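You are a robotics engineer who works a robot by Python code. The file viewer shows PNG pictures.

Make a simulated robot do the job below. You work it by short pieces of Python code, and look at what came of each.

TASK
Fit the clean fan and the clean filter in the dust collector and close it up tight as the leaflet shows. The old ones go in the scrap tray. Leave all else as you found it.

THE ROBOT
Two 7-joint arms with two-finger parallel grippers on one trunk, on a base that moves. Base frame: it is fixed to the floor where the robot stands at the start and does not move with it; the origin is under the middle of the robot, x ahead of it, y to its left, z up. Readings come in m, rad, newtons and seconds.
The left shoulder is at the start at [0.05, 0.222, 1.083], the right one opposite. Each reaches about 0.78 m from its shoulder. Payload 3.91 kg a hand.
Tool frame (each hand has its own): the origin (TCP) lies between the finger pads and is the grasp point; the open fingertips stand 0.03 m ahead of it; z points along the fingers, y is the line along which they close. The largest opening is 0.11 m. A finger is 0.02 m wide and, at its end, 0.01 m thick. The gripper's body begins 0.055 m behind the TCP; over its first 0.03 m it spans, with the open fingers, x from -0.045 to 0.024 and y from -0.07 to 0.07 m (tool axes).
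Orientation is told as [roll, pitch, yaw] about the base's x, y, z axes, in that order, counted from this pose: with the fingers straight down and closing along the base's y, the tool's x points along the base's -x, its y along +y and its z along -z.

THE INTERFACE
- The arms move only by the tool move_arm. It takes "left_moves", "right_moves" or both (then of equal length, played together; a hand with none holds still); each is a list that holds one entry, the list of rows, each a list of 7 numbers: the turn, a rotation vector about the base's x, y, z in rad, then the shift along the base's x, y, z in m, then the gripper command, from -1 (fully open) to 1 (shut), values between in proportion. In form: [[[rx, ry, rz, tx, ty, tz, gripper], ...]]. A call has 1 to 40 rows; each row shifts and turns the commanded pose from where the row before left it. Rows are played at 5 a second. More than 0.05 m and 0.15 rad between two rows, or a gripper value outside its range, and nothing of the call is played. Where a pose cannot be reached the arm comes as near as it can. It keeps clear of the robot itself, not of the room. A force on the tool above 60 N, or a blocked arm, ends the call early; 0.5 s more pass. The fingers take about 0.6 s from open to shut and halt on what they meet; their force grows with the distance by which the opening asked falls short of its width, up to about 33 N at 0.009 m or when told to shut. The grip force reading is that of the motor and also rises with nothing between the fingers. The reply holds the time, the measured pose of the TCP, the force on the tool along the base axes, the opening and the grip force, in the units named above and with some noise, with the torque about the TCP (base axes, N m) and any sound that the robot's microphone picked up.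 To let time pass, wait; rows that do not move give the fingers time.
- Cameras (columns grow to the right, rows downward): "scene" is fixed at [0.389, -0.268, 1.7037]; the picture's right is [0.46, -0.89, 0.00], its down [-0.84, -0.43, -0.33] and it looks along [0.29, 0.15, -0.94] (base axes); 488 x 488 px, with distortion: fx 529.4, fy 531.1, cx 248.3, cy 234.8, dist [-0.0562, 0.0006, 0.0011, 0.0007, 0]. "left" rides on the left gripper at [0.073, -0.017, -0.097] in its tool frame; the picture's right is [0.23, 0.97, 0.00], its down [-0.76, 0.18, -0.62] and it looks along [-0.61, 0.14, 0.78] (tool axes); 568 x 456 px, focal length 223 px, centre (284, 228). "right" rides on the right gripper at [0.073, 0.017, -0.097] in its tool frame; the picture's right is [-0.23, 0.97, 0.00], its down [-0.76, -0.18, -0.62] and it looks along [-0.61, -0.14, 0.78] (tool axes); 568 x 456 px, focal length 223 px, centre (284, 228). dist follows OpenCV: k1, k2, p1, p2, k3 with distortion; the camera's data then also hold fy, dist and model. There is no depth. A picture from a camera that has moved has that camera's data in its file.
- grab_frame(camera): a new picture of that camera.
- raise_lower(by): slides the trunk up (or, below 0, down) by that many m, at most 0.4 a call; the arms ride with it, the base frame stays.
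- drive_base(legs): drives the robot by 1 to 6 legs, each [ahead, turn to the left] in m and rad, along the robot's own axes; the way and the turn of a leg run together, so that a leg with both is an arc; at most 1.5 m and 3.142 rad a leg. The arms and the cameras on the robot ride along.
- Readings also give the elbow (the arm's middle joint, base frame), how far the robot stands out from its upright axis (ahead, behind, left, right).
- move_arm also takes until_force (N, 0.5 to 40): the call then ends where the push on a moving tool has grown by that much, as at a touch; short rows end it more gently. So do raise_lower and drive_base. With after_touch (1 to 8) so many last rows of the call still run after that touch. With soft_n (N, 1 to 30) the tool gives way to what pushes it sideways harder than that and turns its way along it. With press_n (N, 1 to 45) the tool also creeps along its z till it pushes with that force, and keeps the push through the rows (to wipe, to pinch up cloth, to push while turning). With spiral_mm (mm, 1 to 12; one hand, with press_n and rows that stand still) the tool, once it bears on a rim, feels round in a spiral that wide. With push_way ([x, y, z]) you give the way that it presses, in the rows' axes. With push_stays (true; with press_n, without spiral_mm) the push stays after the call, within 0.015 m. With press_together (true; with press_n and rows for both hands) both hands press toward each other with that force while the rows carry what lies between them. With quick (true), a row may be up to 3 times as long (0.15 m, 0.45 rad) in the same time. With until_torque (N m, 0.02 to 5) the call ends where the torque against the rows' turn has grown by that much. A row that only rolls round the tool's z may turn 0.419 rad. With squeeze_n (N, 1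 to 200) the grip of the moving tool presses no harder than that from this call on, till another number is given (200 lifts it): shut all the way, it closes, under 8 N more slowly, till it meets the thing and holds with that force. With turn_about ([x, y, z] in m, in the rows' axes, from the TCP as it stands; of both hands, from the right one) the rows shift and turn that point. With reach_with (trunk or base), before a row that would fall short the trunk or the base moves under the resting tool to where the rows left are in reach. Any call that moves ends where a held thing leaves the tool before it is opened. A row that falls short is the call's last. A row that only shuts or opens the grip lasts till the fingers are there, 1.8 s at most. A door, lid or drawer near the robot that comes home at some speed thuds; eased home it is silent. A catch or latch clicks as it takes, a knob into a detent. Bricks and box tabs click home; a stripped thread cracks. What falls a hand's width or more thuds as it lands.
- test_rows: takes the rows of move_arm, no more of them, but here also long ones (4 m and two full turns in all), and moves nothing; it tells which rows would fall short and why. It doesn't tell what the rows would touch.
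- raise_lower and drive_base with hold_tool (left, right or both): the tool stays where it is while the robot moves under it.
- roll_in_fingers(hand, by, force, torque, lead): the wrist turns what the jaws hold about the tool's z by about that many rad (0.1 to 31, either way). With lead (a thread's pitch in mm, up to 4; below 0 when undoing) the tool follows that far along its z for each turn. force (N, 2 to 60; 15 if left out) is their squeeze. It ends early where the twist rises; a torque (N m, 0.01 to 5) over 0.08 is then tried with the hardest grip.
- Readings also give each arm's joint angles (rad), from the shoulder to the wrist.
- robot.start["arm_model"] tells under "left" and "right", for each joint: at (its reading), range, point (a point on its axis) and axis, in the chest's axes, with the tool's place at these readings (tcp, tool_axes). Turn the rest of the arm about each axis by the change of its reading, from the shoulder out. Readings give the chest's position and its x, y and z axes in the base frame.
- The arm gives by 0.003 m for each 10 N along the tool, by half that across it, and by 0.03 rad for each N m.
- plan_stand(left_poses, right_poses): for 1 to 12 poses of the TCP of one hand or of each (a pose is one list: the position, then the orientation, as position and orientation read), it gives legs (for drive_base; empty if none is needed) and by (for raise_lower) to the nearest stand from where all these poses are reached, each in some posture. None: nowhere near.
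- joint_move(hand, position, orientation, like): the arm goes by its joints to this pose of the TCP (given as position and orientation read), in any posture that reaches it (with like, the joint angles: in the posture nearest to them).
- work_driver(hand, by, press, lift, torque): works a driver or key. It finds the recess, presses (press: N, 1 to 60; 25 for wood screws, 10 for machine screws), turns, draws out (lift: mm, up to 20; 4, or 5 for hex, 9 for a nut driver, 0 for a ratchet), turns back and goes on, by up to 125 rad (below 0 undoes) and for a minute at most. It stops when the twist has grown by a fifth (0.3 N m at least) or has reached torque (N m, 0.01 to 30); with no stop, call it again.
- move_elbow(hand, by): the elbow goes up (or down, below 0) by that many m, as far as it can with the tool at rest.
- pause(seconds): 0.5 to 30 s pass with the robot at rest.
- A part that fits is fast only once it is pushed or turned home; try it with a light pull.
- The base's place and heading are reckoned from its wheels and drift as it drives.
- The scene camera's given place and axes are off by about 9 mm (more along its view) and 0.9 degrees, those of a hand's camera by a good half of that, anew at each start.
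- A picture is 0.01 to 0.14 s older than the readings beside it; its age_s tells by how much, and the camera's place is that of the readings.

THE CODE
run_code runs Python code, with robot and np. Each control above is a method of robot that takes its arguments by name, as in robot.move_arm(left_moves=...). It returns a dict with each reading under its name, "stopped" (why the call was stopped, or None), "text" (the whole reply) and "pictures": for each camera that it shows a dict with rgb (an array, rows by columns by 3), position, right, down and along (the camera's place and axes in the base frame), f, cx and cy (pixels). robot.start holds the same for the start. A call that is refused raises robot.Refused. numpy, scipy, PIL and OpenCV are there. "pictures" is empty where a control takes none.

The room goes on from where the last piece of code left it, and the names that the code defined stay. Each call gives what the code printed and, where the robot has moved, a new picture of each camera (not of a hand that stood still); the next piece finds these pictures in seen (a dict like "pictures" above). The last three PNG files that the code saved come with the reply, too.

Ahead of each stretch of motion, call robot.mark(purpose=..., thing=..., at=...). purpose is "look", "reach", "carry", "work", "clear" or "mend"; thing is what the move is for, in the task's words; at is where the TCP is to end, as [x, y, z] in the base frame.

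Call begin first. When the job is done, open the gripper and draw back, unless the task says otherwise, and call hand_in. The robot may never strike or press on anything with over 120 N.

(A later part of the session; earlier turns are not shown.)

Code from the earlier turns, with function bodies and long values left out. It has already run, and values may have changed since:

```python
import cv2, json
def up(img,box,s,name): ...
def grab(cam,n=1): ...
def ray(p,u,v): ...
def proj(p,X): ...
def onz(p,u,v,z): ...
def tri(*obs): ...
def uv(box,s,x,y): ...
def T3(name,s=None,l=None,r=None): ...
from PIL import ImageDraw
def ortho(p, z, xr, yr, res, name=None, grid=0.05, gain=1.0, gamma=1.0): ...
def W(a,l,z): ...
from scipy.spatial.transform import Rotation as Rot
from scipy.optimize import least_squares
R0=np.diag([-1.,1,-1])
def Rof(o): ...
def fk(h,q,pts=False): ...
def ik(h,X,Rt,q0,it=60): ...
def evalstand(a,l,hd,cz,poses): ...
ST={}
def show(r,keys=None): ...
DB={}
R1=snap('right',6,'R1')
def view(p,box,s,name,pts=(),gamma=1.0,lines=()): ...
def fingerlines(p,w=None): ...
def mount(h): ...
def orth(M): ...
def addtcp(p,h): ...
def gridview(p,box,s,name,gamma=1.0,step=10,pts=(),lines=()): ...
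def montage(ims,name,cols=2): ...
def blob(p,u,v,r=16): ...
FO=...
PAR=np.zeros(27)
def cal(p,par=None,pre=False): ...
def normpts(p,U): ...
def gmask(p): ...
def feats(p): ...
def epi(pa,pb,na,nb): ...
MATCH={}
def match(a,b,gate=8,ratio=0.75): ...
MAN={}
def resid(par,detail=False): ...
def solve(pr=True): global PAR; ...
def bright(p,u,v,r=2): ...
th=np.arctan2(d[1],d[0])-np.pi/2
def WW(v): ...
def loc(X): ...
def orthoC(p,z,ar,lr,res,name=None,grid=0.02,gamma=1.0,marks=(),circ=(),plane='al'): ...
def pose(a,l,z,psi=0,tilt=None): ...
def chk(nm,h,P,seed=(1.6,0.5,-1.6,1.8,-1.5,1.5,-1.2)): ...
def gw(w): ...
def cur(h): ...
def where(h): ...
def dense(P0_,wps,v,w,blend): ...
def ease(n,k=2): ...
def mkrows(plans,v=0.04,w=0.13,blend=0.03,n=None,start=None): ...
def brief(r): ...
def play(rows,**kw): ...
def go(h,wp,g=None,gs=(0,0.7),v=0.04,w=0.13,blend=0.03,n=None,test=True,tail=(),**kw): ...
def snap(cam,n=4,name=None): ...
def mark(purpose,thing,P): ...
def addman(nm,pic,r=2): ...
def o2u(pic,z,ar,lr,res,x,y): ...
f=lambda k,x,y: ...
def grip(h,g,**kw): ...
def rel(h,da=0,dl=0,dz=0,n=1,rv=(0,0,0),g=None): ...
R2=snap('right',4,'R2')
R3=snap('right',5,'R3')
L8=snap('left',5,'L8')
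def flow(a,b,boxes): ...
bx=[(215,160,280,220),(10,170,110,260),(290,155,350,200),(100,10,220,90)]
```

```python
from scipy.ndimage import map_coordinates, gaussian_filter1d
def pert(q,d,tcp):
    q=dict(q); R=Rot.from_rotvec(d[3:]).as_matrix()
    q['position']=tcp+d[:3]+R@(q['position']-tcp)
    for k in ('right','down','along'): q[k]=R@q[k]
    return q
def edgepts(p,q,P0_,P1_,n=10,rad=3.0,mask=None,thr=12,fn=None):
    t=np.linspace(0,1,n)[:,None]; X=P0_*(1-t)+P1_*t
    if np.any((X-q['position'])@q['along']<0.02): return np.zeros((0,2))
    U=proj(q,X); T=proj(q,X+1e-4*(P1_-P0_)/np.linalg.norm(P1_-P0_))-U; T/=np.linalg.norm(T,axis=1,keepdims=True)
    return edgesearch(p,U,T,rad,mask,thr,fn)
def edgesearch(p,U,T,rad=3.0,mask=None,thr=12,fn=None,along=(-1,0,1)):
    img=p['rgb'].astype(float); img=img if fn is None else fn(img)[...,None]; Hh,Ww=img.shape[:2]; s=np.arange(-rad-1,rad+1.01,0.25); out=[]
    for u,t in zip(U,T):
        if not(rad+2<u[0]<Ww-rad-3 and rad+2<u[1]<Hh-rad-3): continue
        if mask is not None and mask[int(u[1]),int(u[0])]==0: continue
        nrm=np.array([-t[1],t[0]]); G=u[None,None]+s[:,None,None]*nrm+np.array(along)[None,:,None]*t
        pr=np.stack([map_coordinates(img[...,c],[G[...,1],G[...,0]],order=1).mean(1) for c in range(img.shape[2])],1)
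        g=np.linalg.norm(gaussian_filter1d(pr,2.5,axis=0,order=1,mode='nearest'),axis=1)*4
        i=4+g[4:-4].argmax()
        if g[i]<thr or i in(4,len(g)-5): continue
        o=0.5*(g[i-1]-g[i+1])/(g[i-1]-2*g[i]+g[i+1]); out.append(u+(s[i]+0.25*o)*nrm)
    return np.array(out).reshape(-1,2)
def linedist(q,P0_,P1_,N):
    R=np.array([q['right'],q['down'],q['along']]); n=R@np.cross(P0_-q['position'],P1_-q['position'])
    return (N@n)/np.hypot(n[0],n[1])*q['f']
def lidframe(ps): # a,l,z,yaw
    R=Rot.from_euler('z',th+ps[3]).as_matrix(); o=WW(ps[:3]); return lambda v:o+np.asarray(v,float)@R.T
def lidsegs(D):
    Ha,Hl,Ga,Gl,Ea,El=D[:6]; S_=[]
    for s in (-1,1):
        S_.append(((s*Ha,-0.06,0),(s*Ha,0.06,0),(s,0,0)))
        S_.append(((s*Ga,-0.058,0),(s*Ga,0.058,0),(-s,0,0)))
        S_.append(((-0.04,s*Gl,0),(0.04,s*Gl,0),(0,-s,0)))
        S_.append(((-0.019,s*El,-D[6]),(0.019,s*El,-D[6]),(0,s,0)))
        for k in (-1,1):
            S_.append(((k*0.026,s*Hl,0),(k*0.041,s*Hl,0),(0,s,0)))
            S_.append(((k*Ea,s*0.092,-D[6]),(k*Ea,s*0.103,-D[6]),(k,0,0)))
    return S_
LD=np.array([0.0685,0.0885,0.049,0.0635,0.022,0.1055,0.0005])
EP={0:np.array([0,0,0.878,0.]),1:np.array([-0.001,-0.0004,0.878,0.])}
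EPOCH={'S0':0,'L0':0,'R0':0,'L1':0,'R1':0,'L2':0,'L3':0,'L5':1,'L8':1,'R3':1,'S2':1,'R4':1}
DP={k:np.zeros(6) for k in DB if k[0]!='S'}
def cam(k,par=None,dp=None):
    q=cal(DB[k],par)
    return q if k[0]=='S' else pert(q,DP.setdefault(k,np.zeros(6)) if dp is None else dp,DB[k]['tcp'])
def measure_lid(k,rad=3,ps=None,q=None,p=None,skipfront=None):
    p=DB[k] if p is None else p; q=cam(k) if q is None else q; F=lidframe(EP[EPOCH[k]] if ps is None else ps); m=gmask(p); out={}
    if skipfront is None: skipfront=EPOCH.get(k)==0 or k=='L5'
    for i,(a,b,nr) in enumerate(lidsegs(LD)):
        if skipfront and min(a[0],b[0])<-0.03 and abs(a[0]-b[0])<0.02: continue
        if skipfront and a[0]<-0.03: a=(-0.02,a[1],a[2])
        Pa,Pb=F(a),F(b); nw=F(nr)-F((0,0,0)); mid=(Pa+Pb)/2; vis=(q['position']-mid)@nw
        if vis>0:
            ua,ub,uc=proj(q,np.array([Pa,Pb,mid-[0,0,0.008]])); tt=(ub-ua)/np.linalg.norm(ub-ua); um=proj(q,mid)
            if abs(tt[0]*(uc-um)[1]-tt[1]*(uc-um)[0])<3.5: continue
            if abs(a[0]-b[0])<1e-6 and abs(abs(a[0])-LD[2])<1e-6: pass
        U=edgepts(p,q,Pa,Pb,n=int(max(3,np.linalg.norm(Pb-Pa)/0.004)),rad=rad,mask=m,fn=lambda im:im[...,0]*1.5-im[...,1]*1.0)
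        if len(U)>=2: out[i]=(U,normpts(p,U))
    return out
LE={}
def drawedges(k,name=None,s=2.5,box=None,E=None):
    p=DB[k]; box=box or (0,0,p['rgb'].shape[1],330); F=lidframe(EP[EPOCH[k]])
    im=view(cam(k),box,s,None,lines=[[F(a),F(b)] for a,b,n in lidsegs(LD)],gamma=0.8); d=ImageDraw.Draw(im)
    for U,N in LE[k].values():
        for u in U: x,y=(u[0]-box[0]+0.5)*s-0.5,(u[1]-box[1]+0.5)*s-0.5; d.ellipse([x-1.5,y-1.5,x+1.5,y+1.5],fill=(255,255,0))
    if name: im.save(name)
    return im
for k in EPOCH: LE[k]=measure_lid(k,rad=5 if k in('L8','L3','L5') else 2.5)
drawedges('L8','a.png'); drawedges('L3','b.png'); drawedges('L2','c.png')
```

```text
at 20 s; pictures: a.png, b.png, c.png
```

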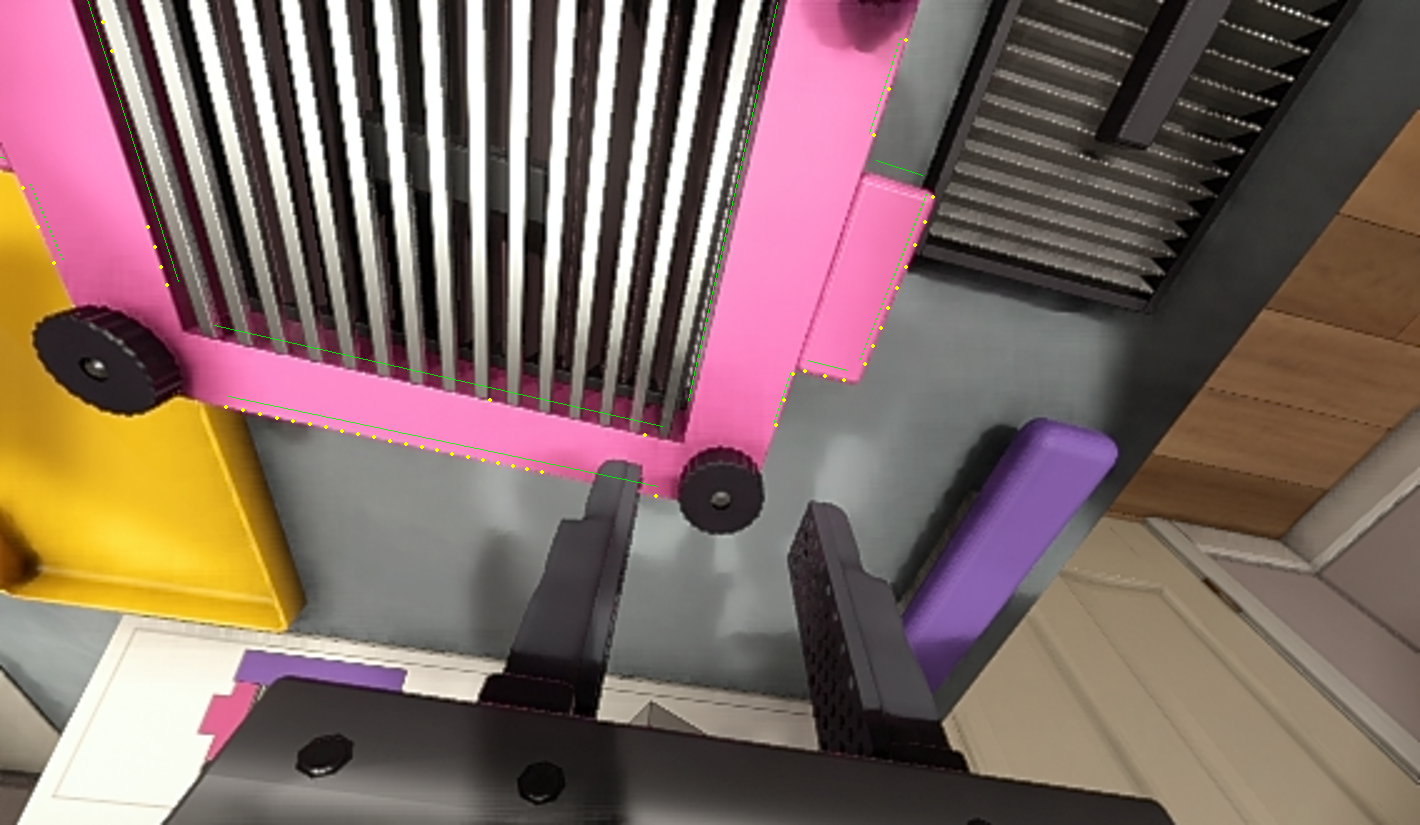

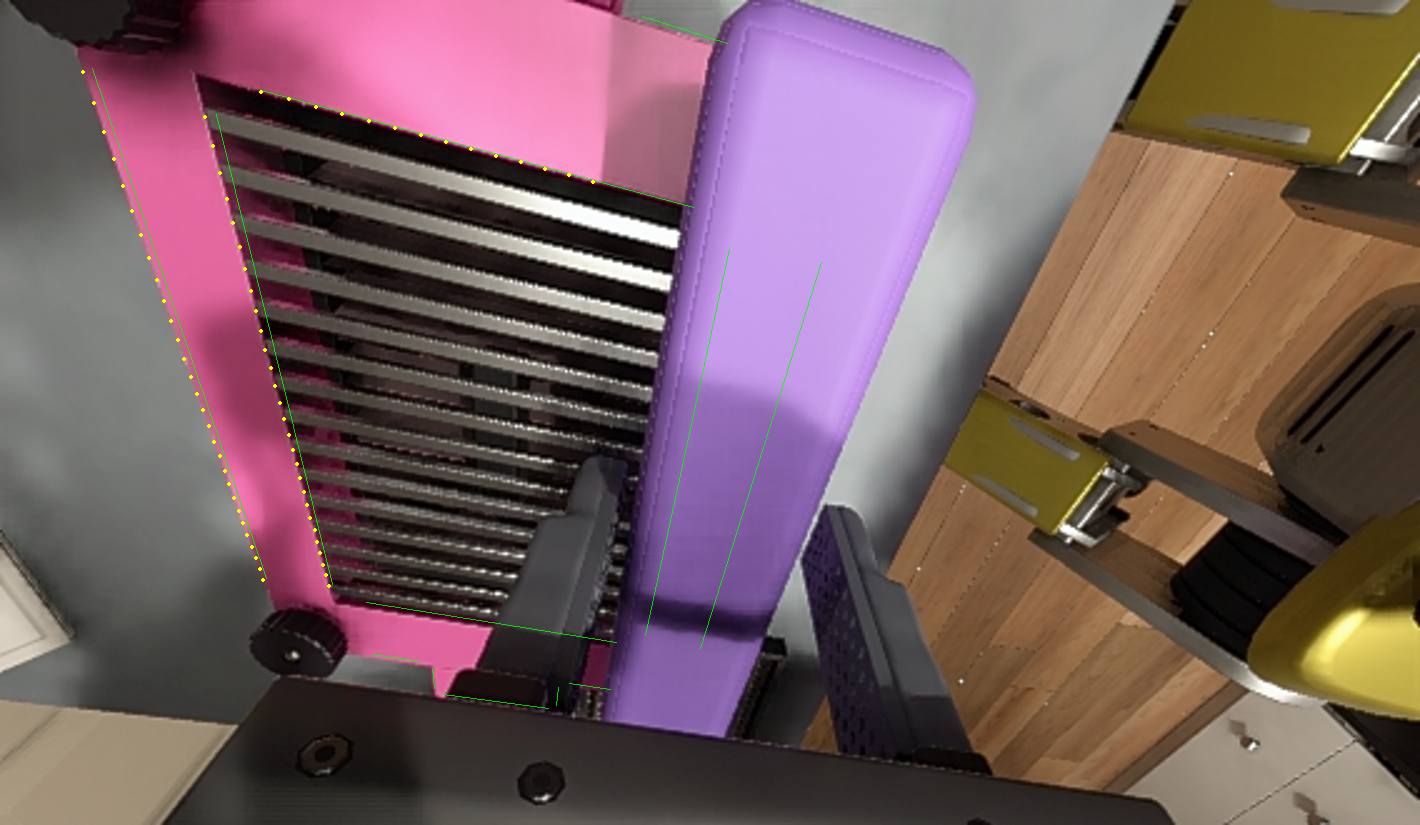

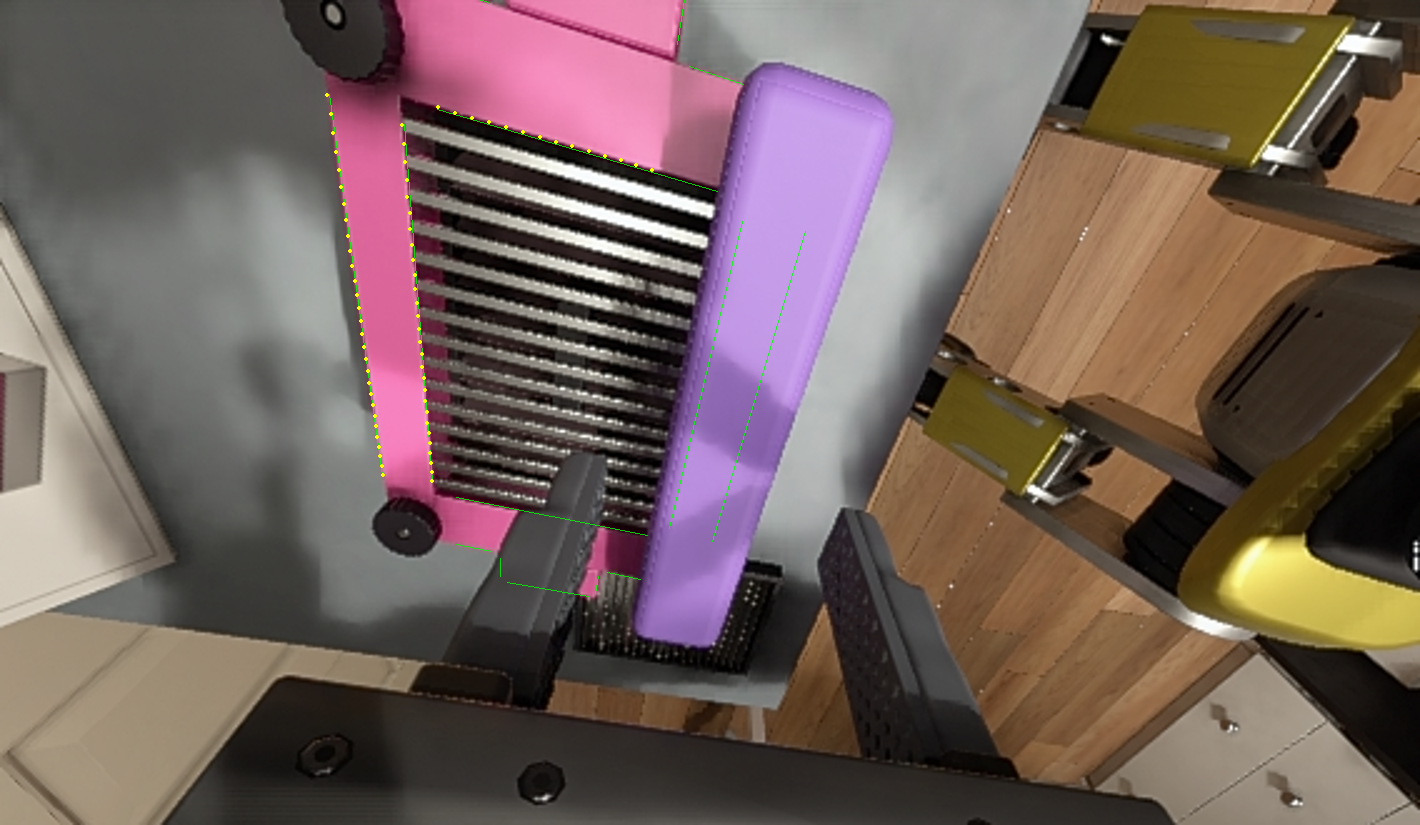

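```python
STUD={}  # pic -> {(sa,sl):(u,v)}
for nm,sg in (('FR',(1,-1)),('FL',(1,1))):
    for k,u in MAN[nm].items(): STUD.setdefault(k,{})[sg]=u
STUD['L8']={(1,1):(288.0,199.2),(1,-1):(37.4,147.2)}
STUD['L3']={(1,1):(116.8,262.0)}
STUD['S2']={sg:bright(DB['S2'],*proj(cal(DB['S2']),WW([sg[0]*0.058-0.001,sg[1]*0.0775,0.889]))) for sg in ((1,1),(1,-1),(-1,1),(-1,-1))}
STUD['R3']={(1,1):bright(R3,523.5,188),(-1,-1):bright(R3,422.7,133.4)}
SD=np.array([0.058,0.0775,0.011])
for a,b in (('L2','L3'),('L3','L5'),('L6','L7'),('L6','L8'),('L8','L1'),('L8','S3'),('L8','L7'),('R1','R3'),('L8','R3'),('L8','L0'),('L6','L1')): print(a,b,match(a,b,5),end='; ')
for k in [('L3','L5'),('L0','R1'),('R1','R3')]: MATCH.pop(k,None)
EXTRA=[]
def BA(verbose=True,use=None):
    global PAR,LD,SD
    ks=[k for k in DB if k[0]!='S' and (k in LE or any(k in ab for ab in MATCH))]; eps=sorted(EP)
    x0=np.r_[PAR,LD,SD,np.concatenate([EP[e] for e in eps]),np.concatenate([DP.setdefault(k,np.zeros(6)) for k in ks])]
    def unpack(x):
        ep={e:x[37+4*i:41+4*i] for i,e in enumerate(eps)}; o=37+4*len(eps); return x[:27],x[27:34],x[34:37],ep,{k:x[o+6*i:o+6*i+6] for i,k in enumerate(ks)}
    rob=lambda e,s:np.sign(e)*np.sqrt(2*np.log1p(0.5*(e/s)**2))
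    def res(x,info=None):
        par,ld,sd,ep,dp=unpack(x); out=[]
        for h in ('left','right'):
            q=cal({'cam':h,'Rt':np.eye(3),'tcp':np.zeros(3),'f':222.9,'cx':284.,'cy':228.},par)
            X=[(sx*par[21],sy*0.055,par[26]) for sx,sy,u,v in FO[h]['tip']]+[(par[22],y,par[25]) for y in (-par[23],-par[24],par[24],par[23])]
            e=(proj(q,np.array(X))-np.array([t[2:] for t in FO[h]['tip']]+FO[h]['scr'])).ravel(); out.append(e/0.3)
            if info is not None: info[h]=e.round(1)
        CC={k:cam(k,par,dp[k]) for k in ks}; sc_=cal(DB['S0'],par); CC.update({k:sc_ for k in DB if k[0]=='S'})
        for (a,b),(na,nb) in MATCH.items():
            e=epi(CC[a],CC[b],na,nb); out.append(rob(e,0.4)*min(1,np.sqrt(40/len(e))))
            if info is not None: info[a,b]=(len(e),round(float(np.median(np.abs(e))),2))
        segs=lidsegs(ld); FF={e:lidframe(ep[e]) for e in ep}; SG={e:FF[e](np.array([s[:2] for s in segs])) for e in ep}
        for k,E in LE.items():
            es=[]
            for i,(U,N) in E.items():
                e=linedist(CC[k],*SG[EPOCH[k]][i],N); es.append(e); out.append(rob(e,0.35)*min(1,np.sqrt(3/len(e))))
            st=[proj(CC[k],FF[EPOCH[k]]((sg[0]*sd[0],sg[1]*sd[1],sd[2])))-u for sg,u in STUD.get(k,{}).items()]
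            if st: out.append(rob(np.concatenate(st),0.4))
            if info is not None: info[k]=('edge med',round(float(np.median(np.abs(np.concatenate(es)))),2) if es else None,'stud',np.round(st,1).tolist(),'dp',(dp[k]*1000).round(1) if k in dp else None)
        for k in ks: out+=[dp[k][:3]/0.0009,dp[k][3:]/0.002]
        out+=[par[0:3]/0.004,par[3:6]/0.007,par[6:9]/0.004,par[9:12]/0.007,par[12:15]/0.008,par[15:18]/0.012,par[18:20]/0.005,par[20:21]/0.015,(par[26:27]-0.03)/0.0002,(ld[6:7]-0.0005)/0.0005]
        for e in eps[1:]: out.append(np.array([(ep[e][2]-ep[0][2])/0.0001]))
        return np.concatenate(out)
    s=least_squares(res,x0,x_scale=0.001,max_nfev=15); par,ld,sd,ep,dp=unpack(s.x); PAR,LD,SD=par.copy(),ld.copy(),sd.copy(); EP.update(ep); DP.update(dp)
    sdv=np.sqrt(np.diag(np.linalg.pinv(s.jac.T@s.jac)))
    for nm,sl in (('left',slice(0,6)),('right',slice(6,12)),('scene',slice(12,18)),('odo',slice(18,21)),('geo',slice(21,27)),('lid',slice(27,34)),('stud',slice(34,37)),('ep',slice(37,37+4*len(eps)))): print(nm,(s.x[sl]*1000).round(1),'+-',(sdv[sl]*1000).round(1))
    if verbose:
        I={}; res(s.x,I)
        for k,v in I.items(): print(k,v)
import time; t=time.time(); BA(False)
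for k in EPOCH: LE[k]=measure_lid(k,rad=2)
BA(); print(time.time()-t)
drawedges('L8','a.png')
```

```text
L2 L3 161; L3 L5 416; L6 L7 124; L6 L8 39; L8 L1 39; L8 S3 6; L8 L7 35; R1 R3 833; L8 R3 4; L8 L0 11; L6 L1 42; left [ 4.  -3.   4.2  3.2 -3.4 -1.9] +- [0.2 0.2 0.3 0.8 1.5 1.1]
right [  2.   -0.3   4.3   0.6 -15.4 -11.5] +- [0.2 0.1 0.3 0.8 1.6 1.1]
scene [ -6.8   3.9  -4.8 -18.7  -1.3 -15.9] +- [1.2 1.1 1.8 1.2 1.4 1.3]
odo [  0.5   3.  -22.1] +- [1.  1.2 1.8]
geo [  9.4  22.2  45.6  25.  -62.3  30. ] +- [0.1 0.3 0.2 0.1 0.3 0.2]
lid [ 67.7  87.7  48.8  63.6  21.1 105.1   0. ] +- [0.2 0.2 0.2 0.2 0.2 0.3 0.3]
stud [56.9 76.8 12.2] +- [0.2 0.2 0.3]
ep [  0.6  -0.2 880.6   2.   -0.1  -0.  880.6  -2.1] +- [0.4 0.4 0.7 1.5 0.4 0.4 0.7 1.5]
left [ 4.1 -3.   4.3  3.1 -3.8 -1.9] +- [0.2 0.2 0.3 0.8 1.4 1.1]
right [  2.   -0.3   4.3   0.7 -15.8 -11.4] +- [0.2 0.1 0.3 0.8 1.6 1.1]
scene [ -7.1   4.   -4.8 -18.8  -1.7 -15.9] +- [1.2 1.  1.8 1.2 1.4 1.2]
odo [  0.4   3.  -22.1] +- [1.  1.2 1.8]
geo [  9.4  22.2  45.6  25.1 -62.3  30. ] +- [0.1 0.3 0.2 0.1 0.3 0.2]
lid [ 67.7  87.8  48.9  63.6  21.  105.1  -0. ] +- [0.2 0.2 0.2 0.2 0.2 0.3 0.2]
stud [56.8 76.8 12.2] +- [0.2 0.2 0.3]
ep [  0.7  -0.2 880.6   2.   -0.1  -0.  880.6  -1.6] +- [0.4 0.4 0.7 1.5 0.4 0.4 0.7 1.4]
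left [ 0.  -0.2 -0.3  0.3 -0.   0.4  0.6 -0.1 -0.  -0.   0.1  0.1  0.   0.  -0.2 -0.2]
right [ 0.5 -0.1  0.2 -0.2 -0.3 -0.2 -0.3  0.3 -0.1  0.1 -0.   0.2  0.  -0.2  0.  -0. ]
('L0', 'R0') (14, 0.18)
('L0', 'L1') (10, 0.34)
('L0', 'S0') (23, 0.17)
('R0', 'R1') (26, 0.26)
('R0', 'S0') (7, 0.26)
('L1', 'R1') (10, 1.59)
('L1', 'S0') (51, 0.14)
('L2', 'L1') (10, 0.83)
('L2', 'S1') (7, 1.06)
('L2', 'L3') (161, 0.33)
('L6', 'L7') (124, 0.18)
('L6', 'L8') (39, 0.28)
('L8', 'L1') (39, 0.22)
('L8', 'S3') (6, 0.12)
('L8', 'L7') (35, 0.25)
('L8', 'R3') (4, 4.02)
('L8', 'L0') (11, 0.42)
('L6', 'L1') (42, 0.2)
S0 ('edge med', 0.06, 'stud', [[0.0, 0.1], [-0.0, 0.3]], 'dp', None)
L0 ('edge med', 0.18, 'stud', [[0.3, 0.3], [-0.1, -0.1]], 'dp', array([-0.3, -0.1,  0.5, -0. ,  0.2, -0.7]))
R0 ('edge med', 0.05, 'stud', [[0.1, 0.1]], 'dp', array([ 0.4,  0.2,  0.8,  1.1, -0.3, -0.1]))
L1 ('edge med', 0.07, 'stud', [[0.2, -0.1], [-0.2, -0.1]], 'dp', array([-0.7,  0.7, -0.6,  0.7, -0.4,  1.5]))
R1 ('edge med', 0.14, 'stud', [[0.3, 0.7]], 'dp', array([ 0.8,  1. ,  0.7,  0.9, -0.5,  0.7]))
L2 ('edge med', 0.08, 'stud', [[0.2, -0.4], [-0.2, 0.4]], 'dp', array([ 1. , -0.8,  0.3,  1.7, -0.1, -1.3]))
L3 ('edge med', 0.06, 'stud', [[-0.1, -0.1]], 'dp', array([ 0.2, -0.6,  0.3, -1.6,  0.2,  0. ]))
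L5 ('edge med', 0.1, 'stud', [], 'dp', array([ 1.2, -1.5, -1.2, -0.8,  0.4, -0.8]))
L8 ('edge med', 0.1, 'stud', [[-0.0, 0.1], [0.4, -0.5]], 'dp', array([-1.5,  0.4, -0.9,  1.2,  1. ,  0.2]))
R3 ('edge med', 0.16, 'stud', [[0.3, 0.5], [0.1, 0.2]], 'dp', array([-0.5,  0.5,  0.3,  0. , -0. , -0.3]))
S2 ('edge med', 0.08, 'stud', [[0.2, -0.0], [0.0, 0.1], [-0.0, 0.0], [0.2, 0.1]], 'dp', None)
R4 ('edge med', 0.15, 'stud', [], 'dp', array([-0.1, -0.3, -0.1, -1. ,  0.1, -0.4]))
34.15061950683594
at 20 s; pictures: a.png
```

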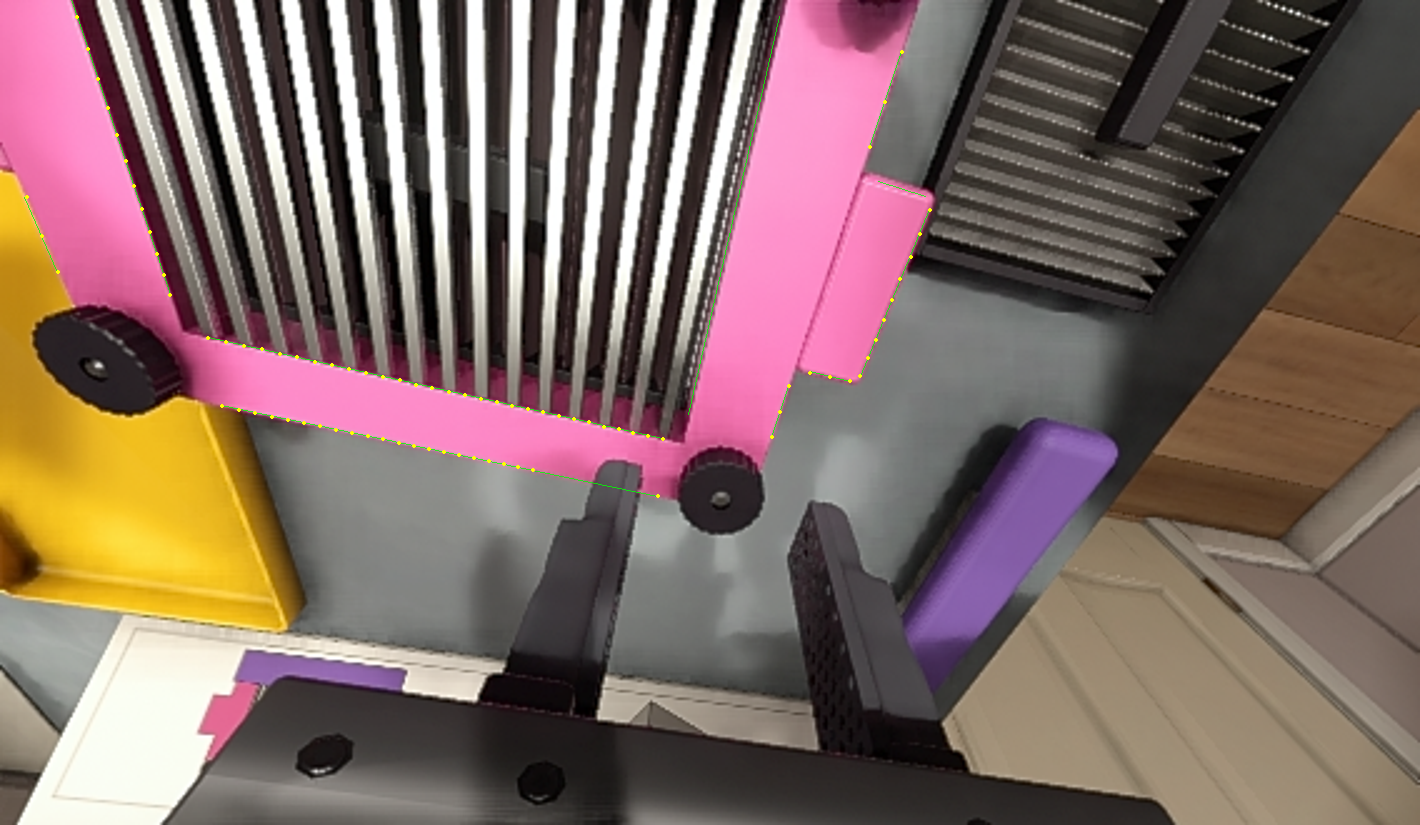

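```python
LID=EP[1].copy()
def lidpose(a,l,dz,psi=0,tilt=None,ps=None):
    ps=LID if ps is None else ps
    X=lidframe(ps)((a,l,dz)); R=pose(0,0,0,psi+np.degrees(ps[3]),tilt)[1]; return X,R
def fitlid(p,ps0,sig=(0.002,0.002,0.0002,0.015),rads=(4,2),skipfront=False):
    rob=lambda e,s:np.sign(e)*np.sqrt(2*np.log1p(0.5*(e/s)**2)); q0=cal(p); sc=p['cam']=='scene'
    x=np.zeros(10); Q=lambda x:q0 if sc else pert(q0,x[:6],p['tcp']); sg=np.array([s[:2] for s in lidsegs(LD)])
    for rad in rads:
        E=measure_lid(None,rad,ps0+x[6:],Q(x),p,skipfront)
        def res(x,raw=False):
            q=Q(x); G=lidframe(ps0+x[6:])(sg); es=[linedist(q,*G[i],N) for i,(U,N) in E.items()]
            if raw: return np.concatenate(es)
            return np.concatenate([rob(e,0.3)*min(1,np.sqrt(4/len(e))) for e in es]+[x[:3]/0.0009,x[3:6]/0.002,x[6:]/np.array(sig)])
        s=least_squares(res,x,x_scale=0.001); x=s.x
    e=res(x,True)
    return x,E,(len(E),len(e),round(float(np.median(np.abs(e))),2))
def scenelid(ps0=None,skipfront=False,rads=(2.5,1.5)):
    p=snap('scene',3); x,E,q=fitlid(p,LID if ps0 is None else ps0,(0.004,0.004,0.0001,0.03),rads,skipfront); ps=(LID if ps0 is None else ps0)+x[6:]; print('scene lid',(ps*1000).round(1),q); return ps
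EST={}
def locate(h,name=None,ps=None,sig=(0.0003,0.0003,0.0002,0.004),rads=(4,2)):
    p=snap(h,4,name); ps=LID if ps is None else ps; x,E,q=fitlid(p,ps,sig,rads)
    # pose of the hand relative to the lid as fitted, expressed against the stored lid pose
    X=p['tcp']+x[:3]; R=Rot.from_rotvec(x[3:6]).as_matrix()@p['Rt']
    Rz=Rot.from_euler('z',-x[9]).as_matrix(); X=WW(ps[:3])+Rz@(X-WW((ps+x[6:])[:3])); R=Rz@R
    EST[h]=(X,R); p['q']=pert(cal(p),np.r_[X-p['tcp'],Rot.from_matrix(R@p['Rt'].T).as_rotvec()],p['tcp'])
    if name: DP[name]=np.r_[X-p['tcp'],Rot.from_matrix(R@p['Rt'].T).as_rotvec()]
    Rl=Rot.from_euler('z',th+ps[3]).as_matrix()
    print(h,'in lid frame mm',((Rl.T@(X-WW(ps[:3])))*1000).round(1),Rot.from_matrix(Rl.T@R@R0.T).as_euler('xyz',degrees=True).round(2),'fit',q,(x*1000).round(1))
    return p
def go(h,wp,g=None,gs=(0,0.7),v=0.04,w=0.13,blend=0.03,n=None,tail=(),est=False,**kw):
    pl={'wp':wp,'gs':gs}
    if g is not None: pl['g']=g
    rows=mkrows({h:pl},v,w,blend,n,start={h:EST[h]} if est else None); rows[h]+=list(tail)
    r=play(rows,**kw); EST[h]=wp[-1]; return r
scenelid(); locate('left')
r=go('left',[lidpose(SD[0],SD[1],0.0325,0)],g=gw(0.034),v=0.008,est=True,until_force=4)
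p=locate('left','L9')
view(p['q'],(220,130,350,260),7,'a.png',gamma=0.6,pts=[EST['left'][0]+EST['left'][1]@np.array([0,0,z]) for z in (0.02,0.03)])
```

```text
scene lid [ -0.1  -0.2 880.6  -2.9] (8, 89, 0.04)
left in lid frame mm [54.5 75.8 53. ] [ 0.2  -0.35  0.48] fit (8, 83, 0.08) [-1.4  0.5 -0.9 -0.4  0.2 -0.4  0.2  0.   0.  -0.3]
t 21.0 stopped None | left joints allow a turn about the tool's z of: [0.873, -5.061]
  left [ 0.0595  0.0773  0.9128 -0.06    0.02   -0.37  ] F(a,l,z) [-0.7  1.3  2.7] T [-0.02, 0.05, 0.01] w 0.0344 gf 0.1
left in lid frame mm [58.8 77.8 32.4] [-0.07  0.02 -0.24] fit (7, 70, 0.07) [-0.4  0.5  0.2 -0.2  0.1 -0.1  0.1 -0.  -0.  -0.7]
at 21 s; pictures: scene, left, a.png
```

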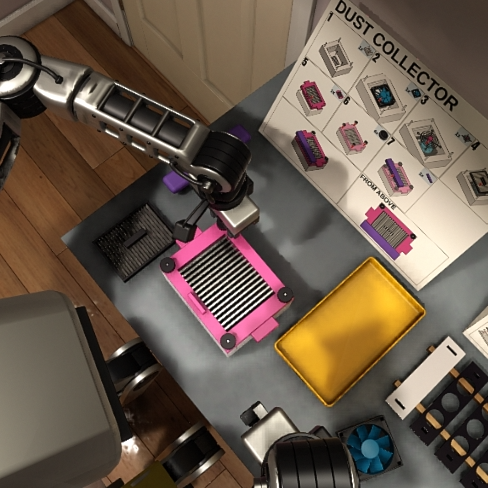

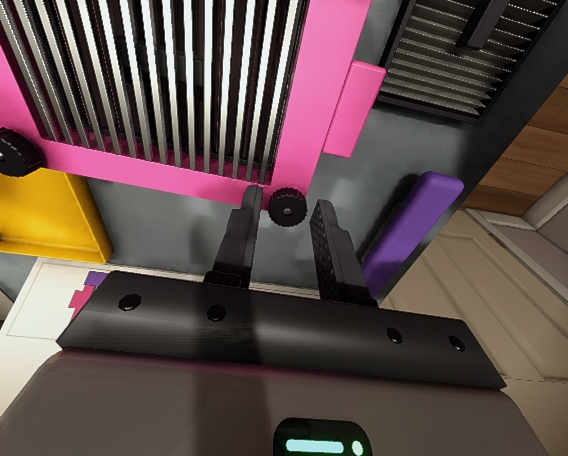

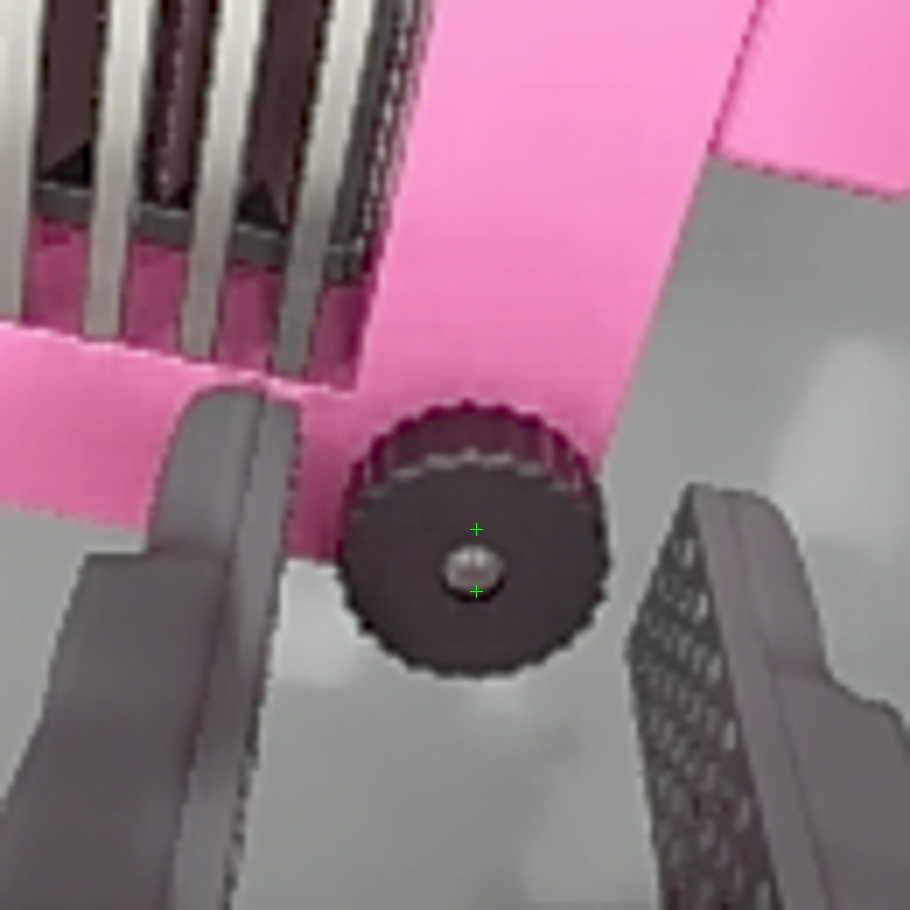

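```python
r=robot.pause(seconds=0.5); print(r['text'])
p=locate('left')
```

```text
time: 21.5
left_position: [0.6398, -0.1068, 0.9139]
left_orientation: [-0.003, -0.001, -0.429]
left_contact_force: [0.1, 1.8, 2.5]
left_mean force: [0.3, 0.68, 2.73]
left_ft_torque: [-0.04, 0.02, -0.01]
left_width: 0.0344
left_gripper_force: 0.1
left_joint angles: [1.754, 0.628, -1.744, 1.773, -1.438, 1.477, -2.011]
left_elbow: [0.621, 0.1839, 1.1285]
right_position: [0.3605, -0.3323, 1.0815]
right_orientation: [0.001, 0.001, -0.436]
right_contact_force: [0.3, 0.1, -0.1]
right_mean force: [0.35, 0.02, 0.03]
right_ft_torque: [-0.02, -0.01, 0.02]
right_width: 0.1102
right_gripper_force: 0.0
right_joint angles: [-0.215, 2.353, 0.785, 2.206, -0.703, 1.433, -2.162]
right_elbow: [0.1071, -0.4711, 1.2944]
trunk travel left (down, up): [-0.324, 0.159]
robot x, y, heading: [0.1874, -0.0399, -0.432]
stands out: [0.486, 0.293, 0.445, 0.495]
chest position: [0.186, -0.0397, 1.0846]
chest axes: [[0.9072, -0.4208, 0.0002], [0.4208, 0.9072, 0.0], [-0.0002, 0.0001, 1.0]]
left in lid frame mm [58.8 77.8 32.4] [-0.12  0.03 -0.24] fit (7, 69, 0.06) [-0.4  0.5  0.2 -0.1  0.1 -0.1  0.1 -0.  -0.  -0.8]
at 22 s; pictures: scene
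```

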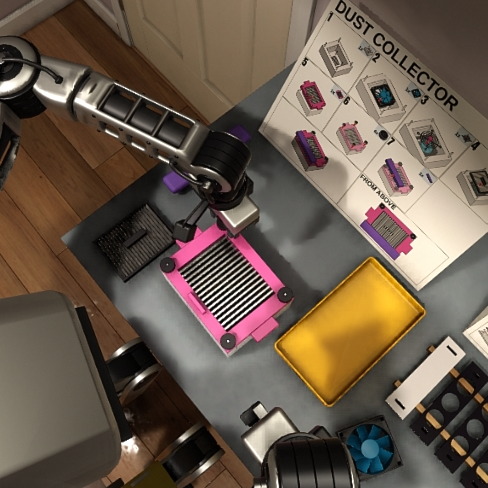

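```python
def tippts(q,w):
    return [q['tcp']+q['Rt']@np.array([sx*PAR[21],sy*w/2,PAR[26]]) for sx in (1,-1) for sy in (-1,1)]
ims=[]
for k in ('L2','L8','L9'):
    q=cal(DB[k]); P=tippts(q,q['w']); print(k,q['w'],proj(q,np.array(P)).round(1).tolist())
    for i in (0,1):
        u=proj(q,P[i]).round().astype(int); ims.append(gridview(q,(u[0]-20,u[1]-10,u[0]+20,u[1]+35),10,None,0.55,5,pts=P))
montage(ims,'a.png',4)
```

```text
L2 0.06 [[243.4, 183.0], [336.1, 202.4], [240.1, 208.1], [326.1, 224.7]]
L8 0.0428 [[257.4, 185.9], [323.5, 199.7], [253.0, 210.6], [314.3, 222.5]]
L9 0.0344 [[264.1, 187.3], [317.2, 198.4], [259.2, 211.8], [308.5, 221.3]]
at 22 s; pictures: a.png
```

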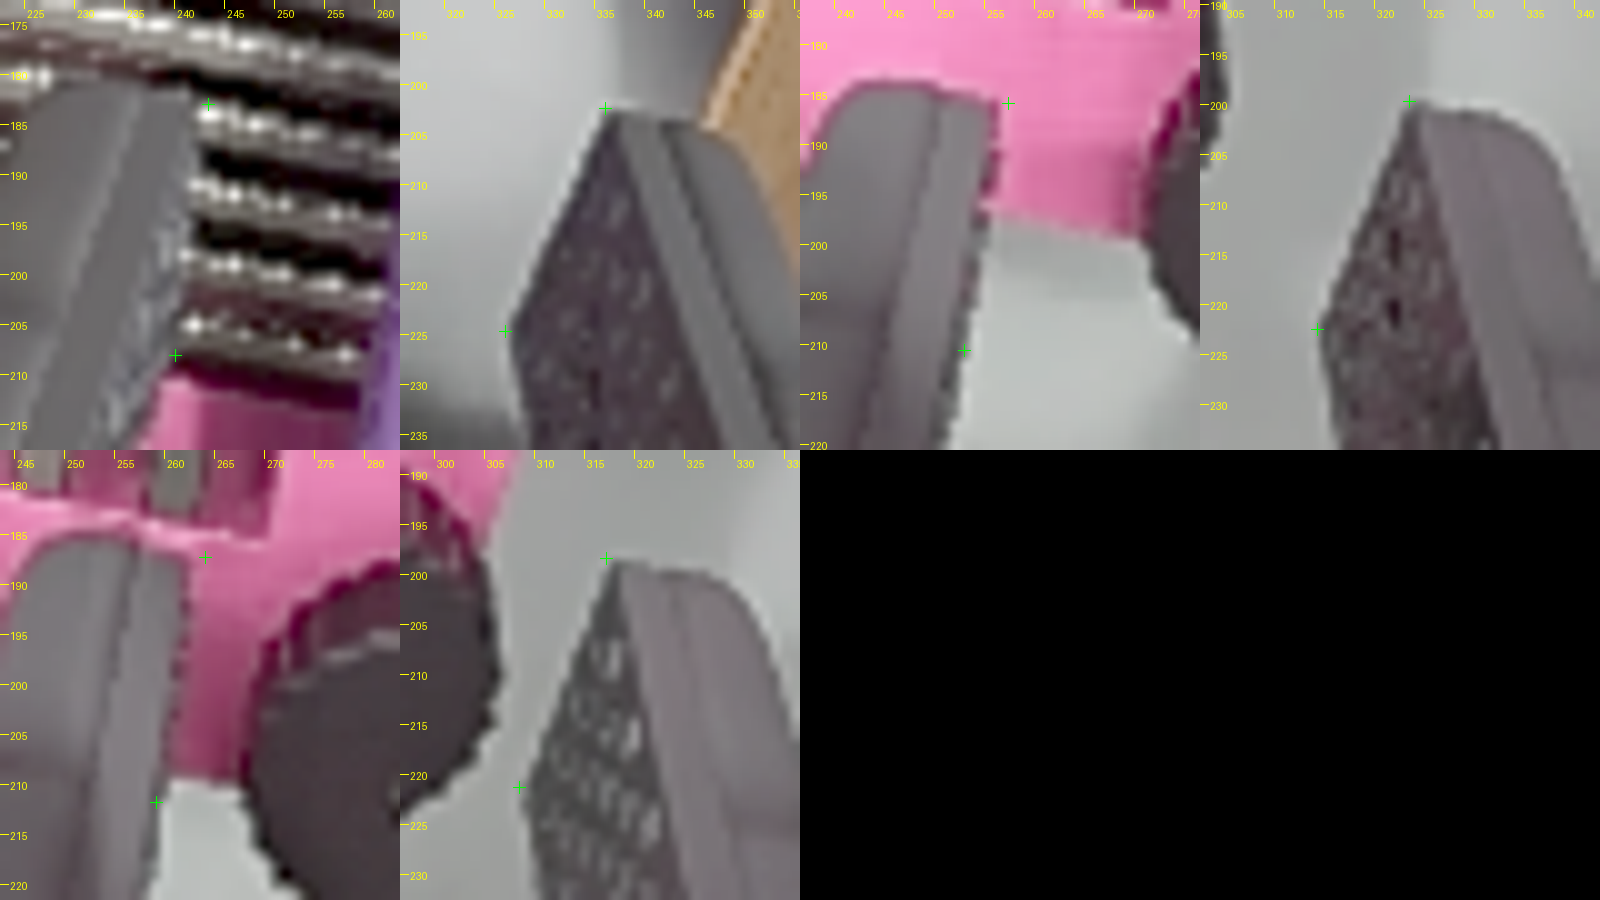

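```python
import inspect
DW=0.002
FX={'left':[(0.0428,1,-1,256.2,185.3),(0.0428,1,1,323.9,199.7),(0.0428,-1,1,314.4,222.7),(0.0344,1,-1,262.6,186.8),(0.0344,1,1,317.8,198.6),(0.0344,-1,1,308.9,221.8),(0.060,1,1,336.6,202.6),(0.060,-1,1,326.4,224.6)],'right':[]}
for h in FO: FX[h]+=[(0.11,)+t for t in FO[h]['tip']]
TOUCH=[('L9',0.0299)]
def BA(verbose=True,nfev=10):
    global PAR,LD,SD
    ks=[k for k in DB if k[0]!='S' and (k in LE or any(k in ab for ab in MATCH))]; eps=sorted(EP)
    x0=np.r_[PAR,LD,SD,np.concatenate([EP[e] for e in eps]),np.concatenate([DP.setdefault(k,np.zeros(6)) for k in ks])]
    def unpack(x):
        ep={e:x[37+4*i:41+4*i] for i,e in enumerate(eps)}; o=37+4*len(eps); return x[:27],x[27:34],x[34:37],ep,{k:x[o+6*i:o+6*i+6] for i,k in enumerate(ks)}
    rob=lambda e,s:np.sign(e)*np.sqrt(2*np.log1p(0.5*(e/s)**2))
    def res(x,info=None):
        par,ld,sd,ep,dp=unpack(x); out=[]
        for h in ('left','right'):
            q=cal({'cam':h,'Rt':np.eye(3),'tcp':np.zeros(3),'f':222.9,'cx':284.,'cy':228.},par)
            X=[(sx*par[21],sy*(w+DW)/2,par[26]) for w,sx,sy,u,v in FX[h]]+[(par[22],y,par[25]) for y in (-par[23],-par[24],par[24],par[23])]
            e=(proj(q,np.array(X))-np.array([t[3:] for t in FX[h]]+FO[h]['scr'])).ravel(); out.append(e/0.3)
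            if info is not None: info[h]=e.round(1)
        CC={k:cam(k,par,dp[k]) for k in ks}; sc_=cal(DB['S0'],par); CC.update({k:sc_ for k in DB if k[0]=='S'})
        for (a,b),(na,nb) in MATCH.items():
            e=epi(CC[a],CC[b],na,nb); out.append(rob(e,0.4)*min(1,np.sqrt(40/len(e))))
        segs=lidsegs(ld); FF={e:lidframe(ep[e]) for e in ep}; SG={e:FF[e](np.array([s[:2] for s in segs])) for e in ep}
        for k,E in LE.items():
            es=[]
            for i,(U,N) in E.items():
                e=linedist(CC[k],*SG[EPOCH[k]][i],N); es.append(e); out.append(rob(e,0.35)*min(1,np.sqrt(3/len(e))))
            st=[proj(CC[k],FF[EPOCH[k]]((sg[0]*sd[0],sg[1]*sd[1],sd[2])))-u for sg,u in STUD.get(k,{}).items()]
            if st: out.append(rob(np.concatenate(st),0.4))
            if info is not None: info[k]=('edge med',round(float(np.median(np.abs(np.concatenate(es)))),2) if es else None,'stud',np.round(st,1).tolist(),'dp',(dp[k]*1000).round(1) if k in dp else None)
        for k,z in TOUCH:
            e=DB[k]['tcp'][2]+dp[k][2]-ep[EPOCH[k]][2]-z; out.append(np.array([e/0.0004]))
            if info is not None: info['touch'+k]=e
        for k in ks: out+=[dp[k][:3]/0.0009,dp[k][3:]/0.002]
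        out+=[par[0:3]/0.004,par[3:6]/0.007,par[6:9]/0.004,par[9:12]/0.007,par[12:15]/0.008,par[15:18]/0.012,par[18:20]/0.005,par[20:21]/0.015,(par[26:27]-0.03)/0.0005,(ld[6:7]-0.0005)/0.0005]
        for e in eps[1:]: out.append(np.array([(ep[e][2]-ep[0][2])/0.0001]))
        return np.concatenate(out)
    s=least_squares(res,x0,x_scale=0.001,max_nfev=nfev); par,ld,sd,ep,dp=unpack(s.x); PAR,LD,SD=par.copy(),ld.copy(),sd.copy(); EP.update(ep); DP.update(dp)
    sdv=np.sqrt(np.diag(np.linalg.pinv(s.jac.T@s.jac)))
    for nm,sl in (('left',slice(0,6)),('right',slice(6,12)),('scene',slice(12,18)),('geo',slice(21,27)),('lid',slice(27,34)),('stud',slice(34,37)),('ep',slice(37,37+4*len(eps)))): print(nm,(s.x[sl]*1000).round(1),'+-',(sdv[sl]*1000).round(1))
    if verbose:
        I={}; res(s.x,I)
        for k,v in I.items(): print(k,v)
EPOCH['L9']=1; LE['L9']=measure_lid('L9',2); STUD['L9']={(1,1):(287.2,211.0)}
for k in [('L1','R1'),('L8','R3'),('L2','S1')]: MATCH.pop(k,None)
print(match('L9','L8',3))
BA(); LID=EP[1].copy(); p=locate('left')
```

```text
189
left [ 5.6 -3.3  2.   3.  -4.7 -2.6] +- [0.2 0.2 0.4 0.9 1.4 1.1]
right [  3.5  -0.2   2.    0.3 -16.9 -11.6] +- [0.2 0.1 0.4 0.8 1.5 1.1]
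scene [ -8.3   3.8  -2.6 -18.8  -2.1 -15.3] +- [1.4 1.1 1.8 1.2 1.6 1.3]
geo [  9.6  23.1  46.1  25.3 -64.3  29.8] +- [0.1 0.3 0.2 0.1 0.4 0.4]
lid [ 67.7  87.7  48.8  63.5  21.  105.1   0. ] +- [0.2 0.2 0.2 0.2 0.2 0.3 0.2]
stud [56.8 76.8 12.2] +- [0.2 0.2 0.2]
ep [ -0.   -0.7 883.1   2.6  -0.9  -0.5 883.2  -1.1] +- [0.4 0.4 0.5 1.6 0.4 0.4 0.5 1.4]
left [-0.   0.2  0.2  0.1  0.5 -0.1  0.2  0.1  0.2 -0.1  0.3 -0.3 -0.1 -0.2  0.   0.2 -0.3 -0.3 -0.5  0.2 -0.2  0.4  0.3 -0.1 -0.1 -0.1  0.1  0.  -0.   0.1 -0.2
 -0.1]
right [ 0.6 -0.1  0.4 -0.2 -0.2 -0.3 -0.2  0.4 -0.1  0.2 -0.1  0.3 -0.  -0.3 -0.  -0. ]
S0 ('edge med', 0.06, 'stud', [[0.0, 0.1], [-0.0, 0.3]], 'dp', None)
L0 ('edge med', 0.18, 'stud', [[0.3, 0.3], [-0.0, -0.1]], 'dp', array([-0.3,  0.1,  0.5, -0.2,  0.5, -0.8]))
R0 ('edge med', 0.04, 'stud', [[0.1, 0.1]], 'dp', array([ 0.4,  0. ,  0.8,  0.9, -0. , -0.1]))
L1 ('edge med', 0.06, 'stud', [[0.2, -0.2], [-0.1, -0.1]], 'dp', array([-0.3,  0.1, -0.5,  0.8, -0.4,  1.6]))
R1 ('edge med', 0.13, 'stud', [[0.3, 0.8]], 'dp', array([ 0.6,  0.6,  0.4,  0.5, -0.5, -0.4]))
L2 ('edge med', 0.08, 'stud', [[0.2, -0.6], [-0.2, 0.4]], 'dp', array([ 0.5,  0.2,  0.3,  1.9, -0.7, -0.9]))
L3 ('edge med', 0.07, 'stud', [[-0.0, -0.1]], 'dp', array([-0.2,  0.5,  0.3, -1.4,  0.1,  0.4]))
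L5 ('edge med', 0.09, 'stud', [], 'dp', array([ 0.8, -0.4, -1.3, -0.5,  0.5, -0.4]))
L8 ('edge med', 0.1, 'stud', [[-0.1, 0.1], [0.4, -0.5]], 'dp', array([-1.1, -0. , -0.7,  1.2,  1.1,  0.1]))
R3 ('edge med', 0.14, 'stud', [[0.3, 0.5], [0.0, 0.2]], 'dp', array([-0.1, -0.3,  0. , -0.3, -0. ,  0.1]))
S2 ('edge med', 0.09, 'stud', [[0.2, -0.0], [0.0, 0.1], [-0.1, 0.0], [0.1, 0.1]], 'dp', None)
R4 ('edge med', 0.16, 'stud', [], 'dp', array([ 0. , -0.8, -0.2, -1.6,  0.2, -0.9]))
L9 ('edge med', 0.07, 'stud', [[-0.1, 0.1]], 'dp', array([-0.1,  0.1,  0.4, -0.8,  0.3, -0.2]))
touchL9 5.191335088320856e-05
left in lid frame mm [60.2 78.  30. ] [-0.12  0.03 -0.29] fit (7, 71, 0.07) [-0.1  0.1  0.4 -0.1  0.2  0.   0.  -0.  -0.  -0.3]
at 22 s; pictures: none, as the robot has not moved
```

```python
X,R=EST['left']; EST['left']=(X-[0,0,0.0008],R)
r=go('left',[lidpose(SD[0],SD[1],0.032,0)],n=2,est=True)
p=locate('left','L10')
mark('work','far left knurled nut',lidpose(SD[0],SD[1],0.033))
r=robot.roll_in_fingers(hand='left',by=-6.28,force=15,torque=0.4,lead=-0.8); r['_h']=('left',); brief(r)
scenelid(); p=locate('left','L11')
montage([view(DB[k]['q'],(220,130,350,260),6,None,gamma=0.6,pts=[DB[k]['tcp']+DP[k][:3]+DB[k]['Rt']@np.array([0,0,z]) for z in (0.02,0.03)]) for k in ('L10','L11')],'a.png')
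```

```text
t 22.3 stopped None | left joints allow a turn about the tool's z of: [0.873, -5.061]
  left [ 0.0565  0.0748  0.9158 -0.1     0.07    0.07  ] F(a,l,z) [-0.7  0.9  0. ] T [0.03, -0.02, 0.01] w 0.0344 gf 0.1
left in lid frame mm [57.7 76.1 32.3] [-0.08  0.07  0.14] fit (7, 74, 0.07) [ 0.6  0.4 -0.3  0.3 -0.1 -0.  -0.  -0.1  0.  -0.1]
t 44.6 stopped None | left_mean force: [0.05, 0.01, -0.09] | right_mean force: [-0.1, -0.02, 0.26] | fingers rolled: -6.283 | strokes: 3
  left [  0.0566   0.0763   0.9162   0.3     -0.08   179.56  ] F(a,l,z) [-0.1 -0.2  0. ] T [0.0, -0.03, -0.02] w 0.0371 gf 0.1
scene lid [ -0.9  -0.7 883.2  -2.3] (8, 95, 0.06)
left in lid frame mm [56.6 76.5 32.8] [  0.3   -0.07 179.61] fit (8, 89, 0.09) [-0.9 -0.1 -0.2 -0.  -0.  -0.2  0.1  0.   0.   0.1]
at 45 s; pictures: scene, left, a.png
```

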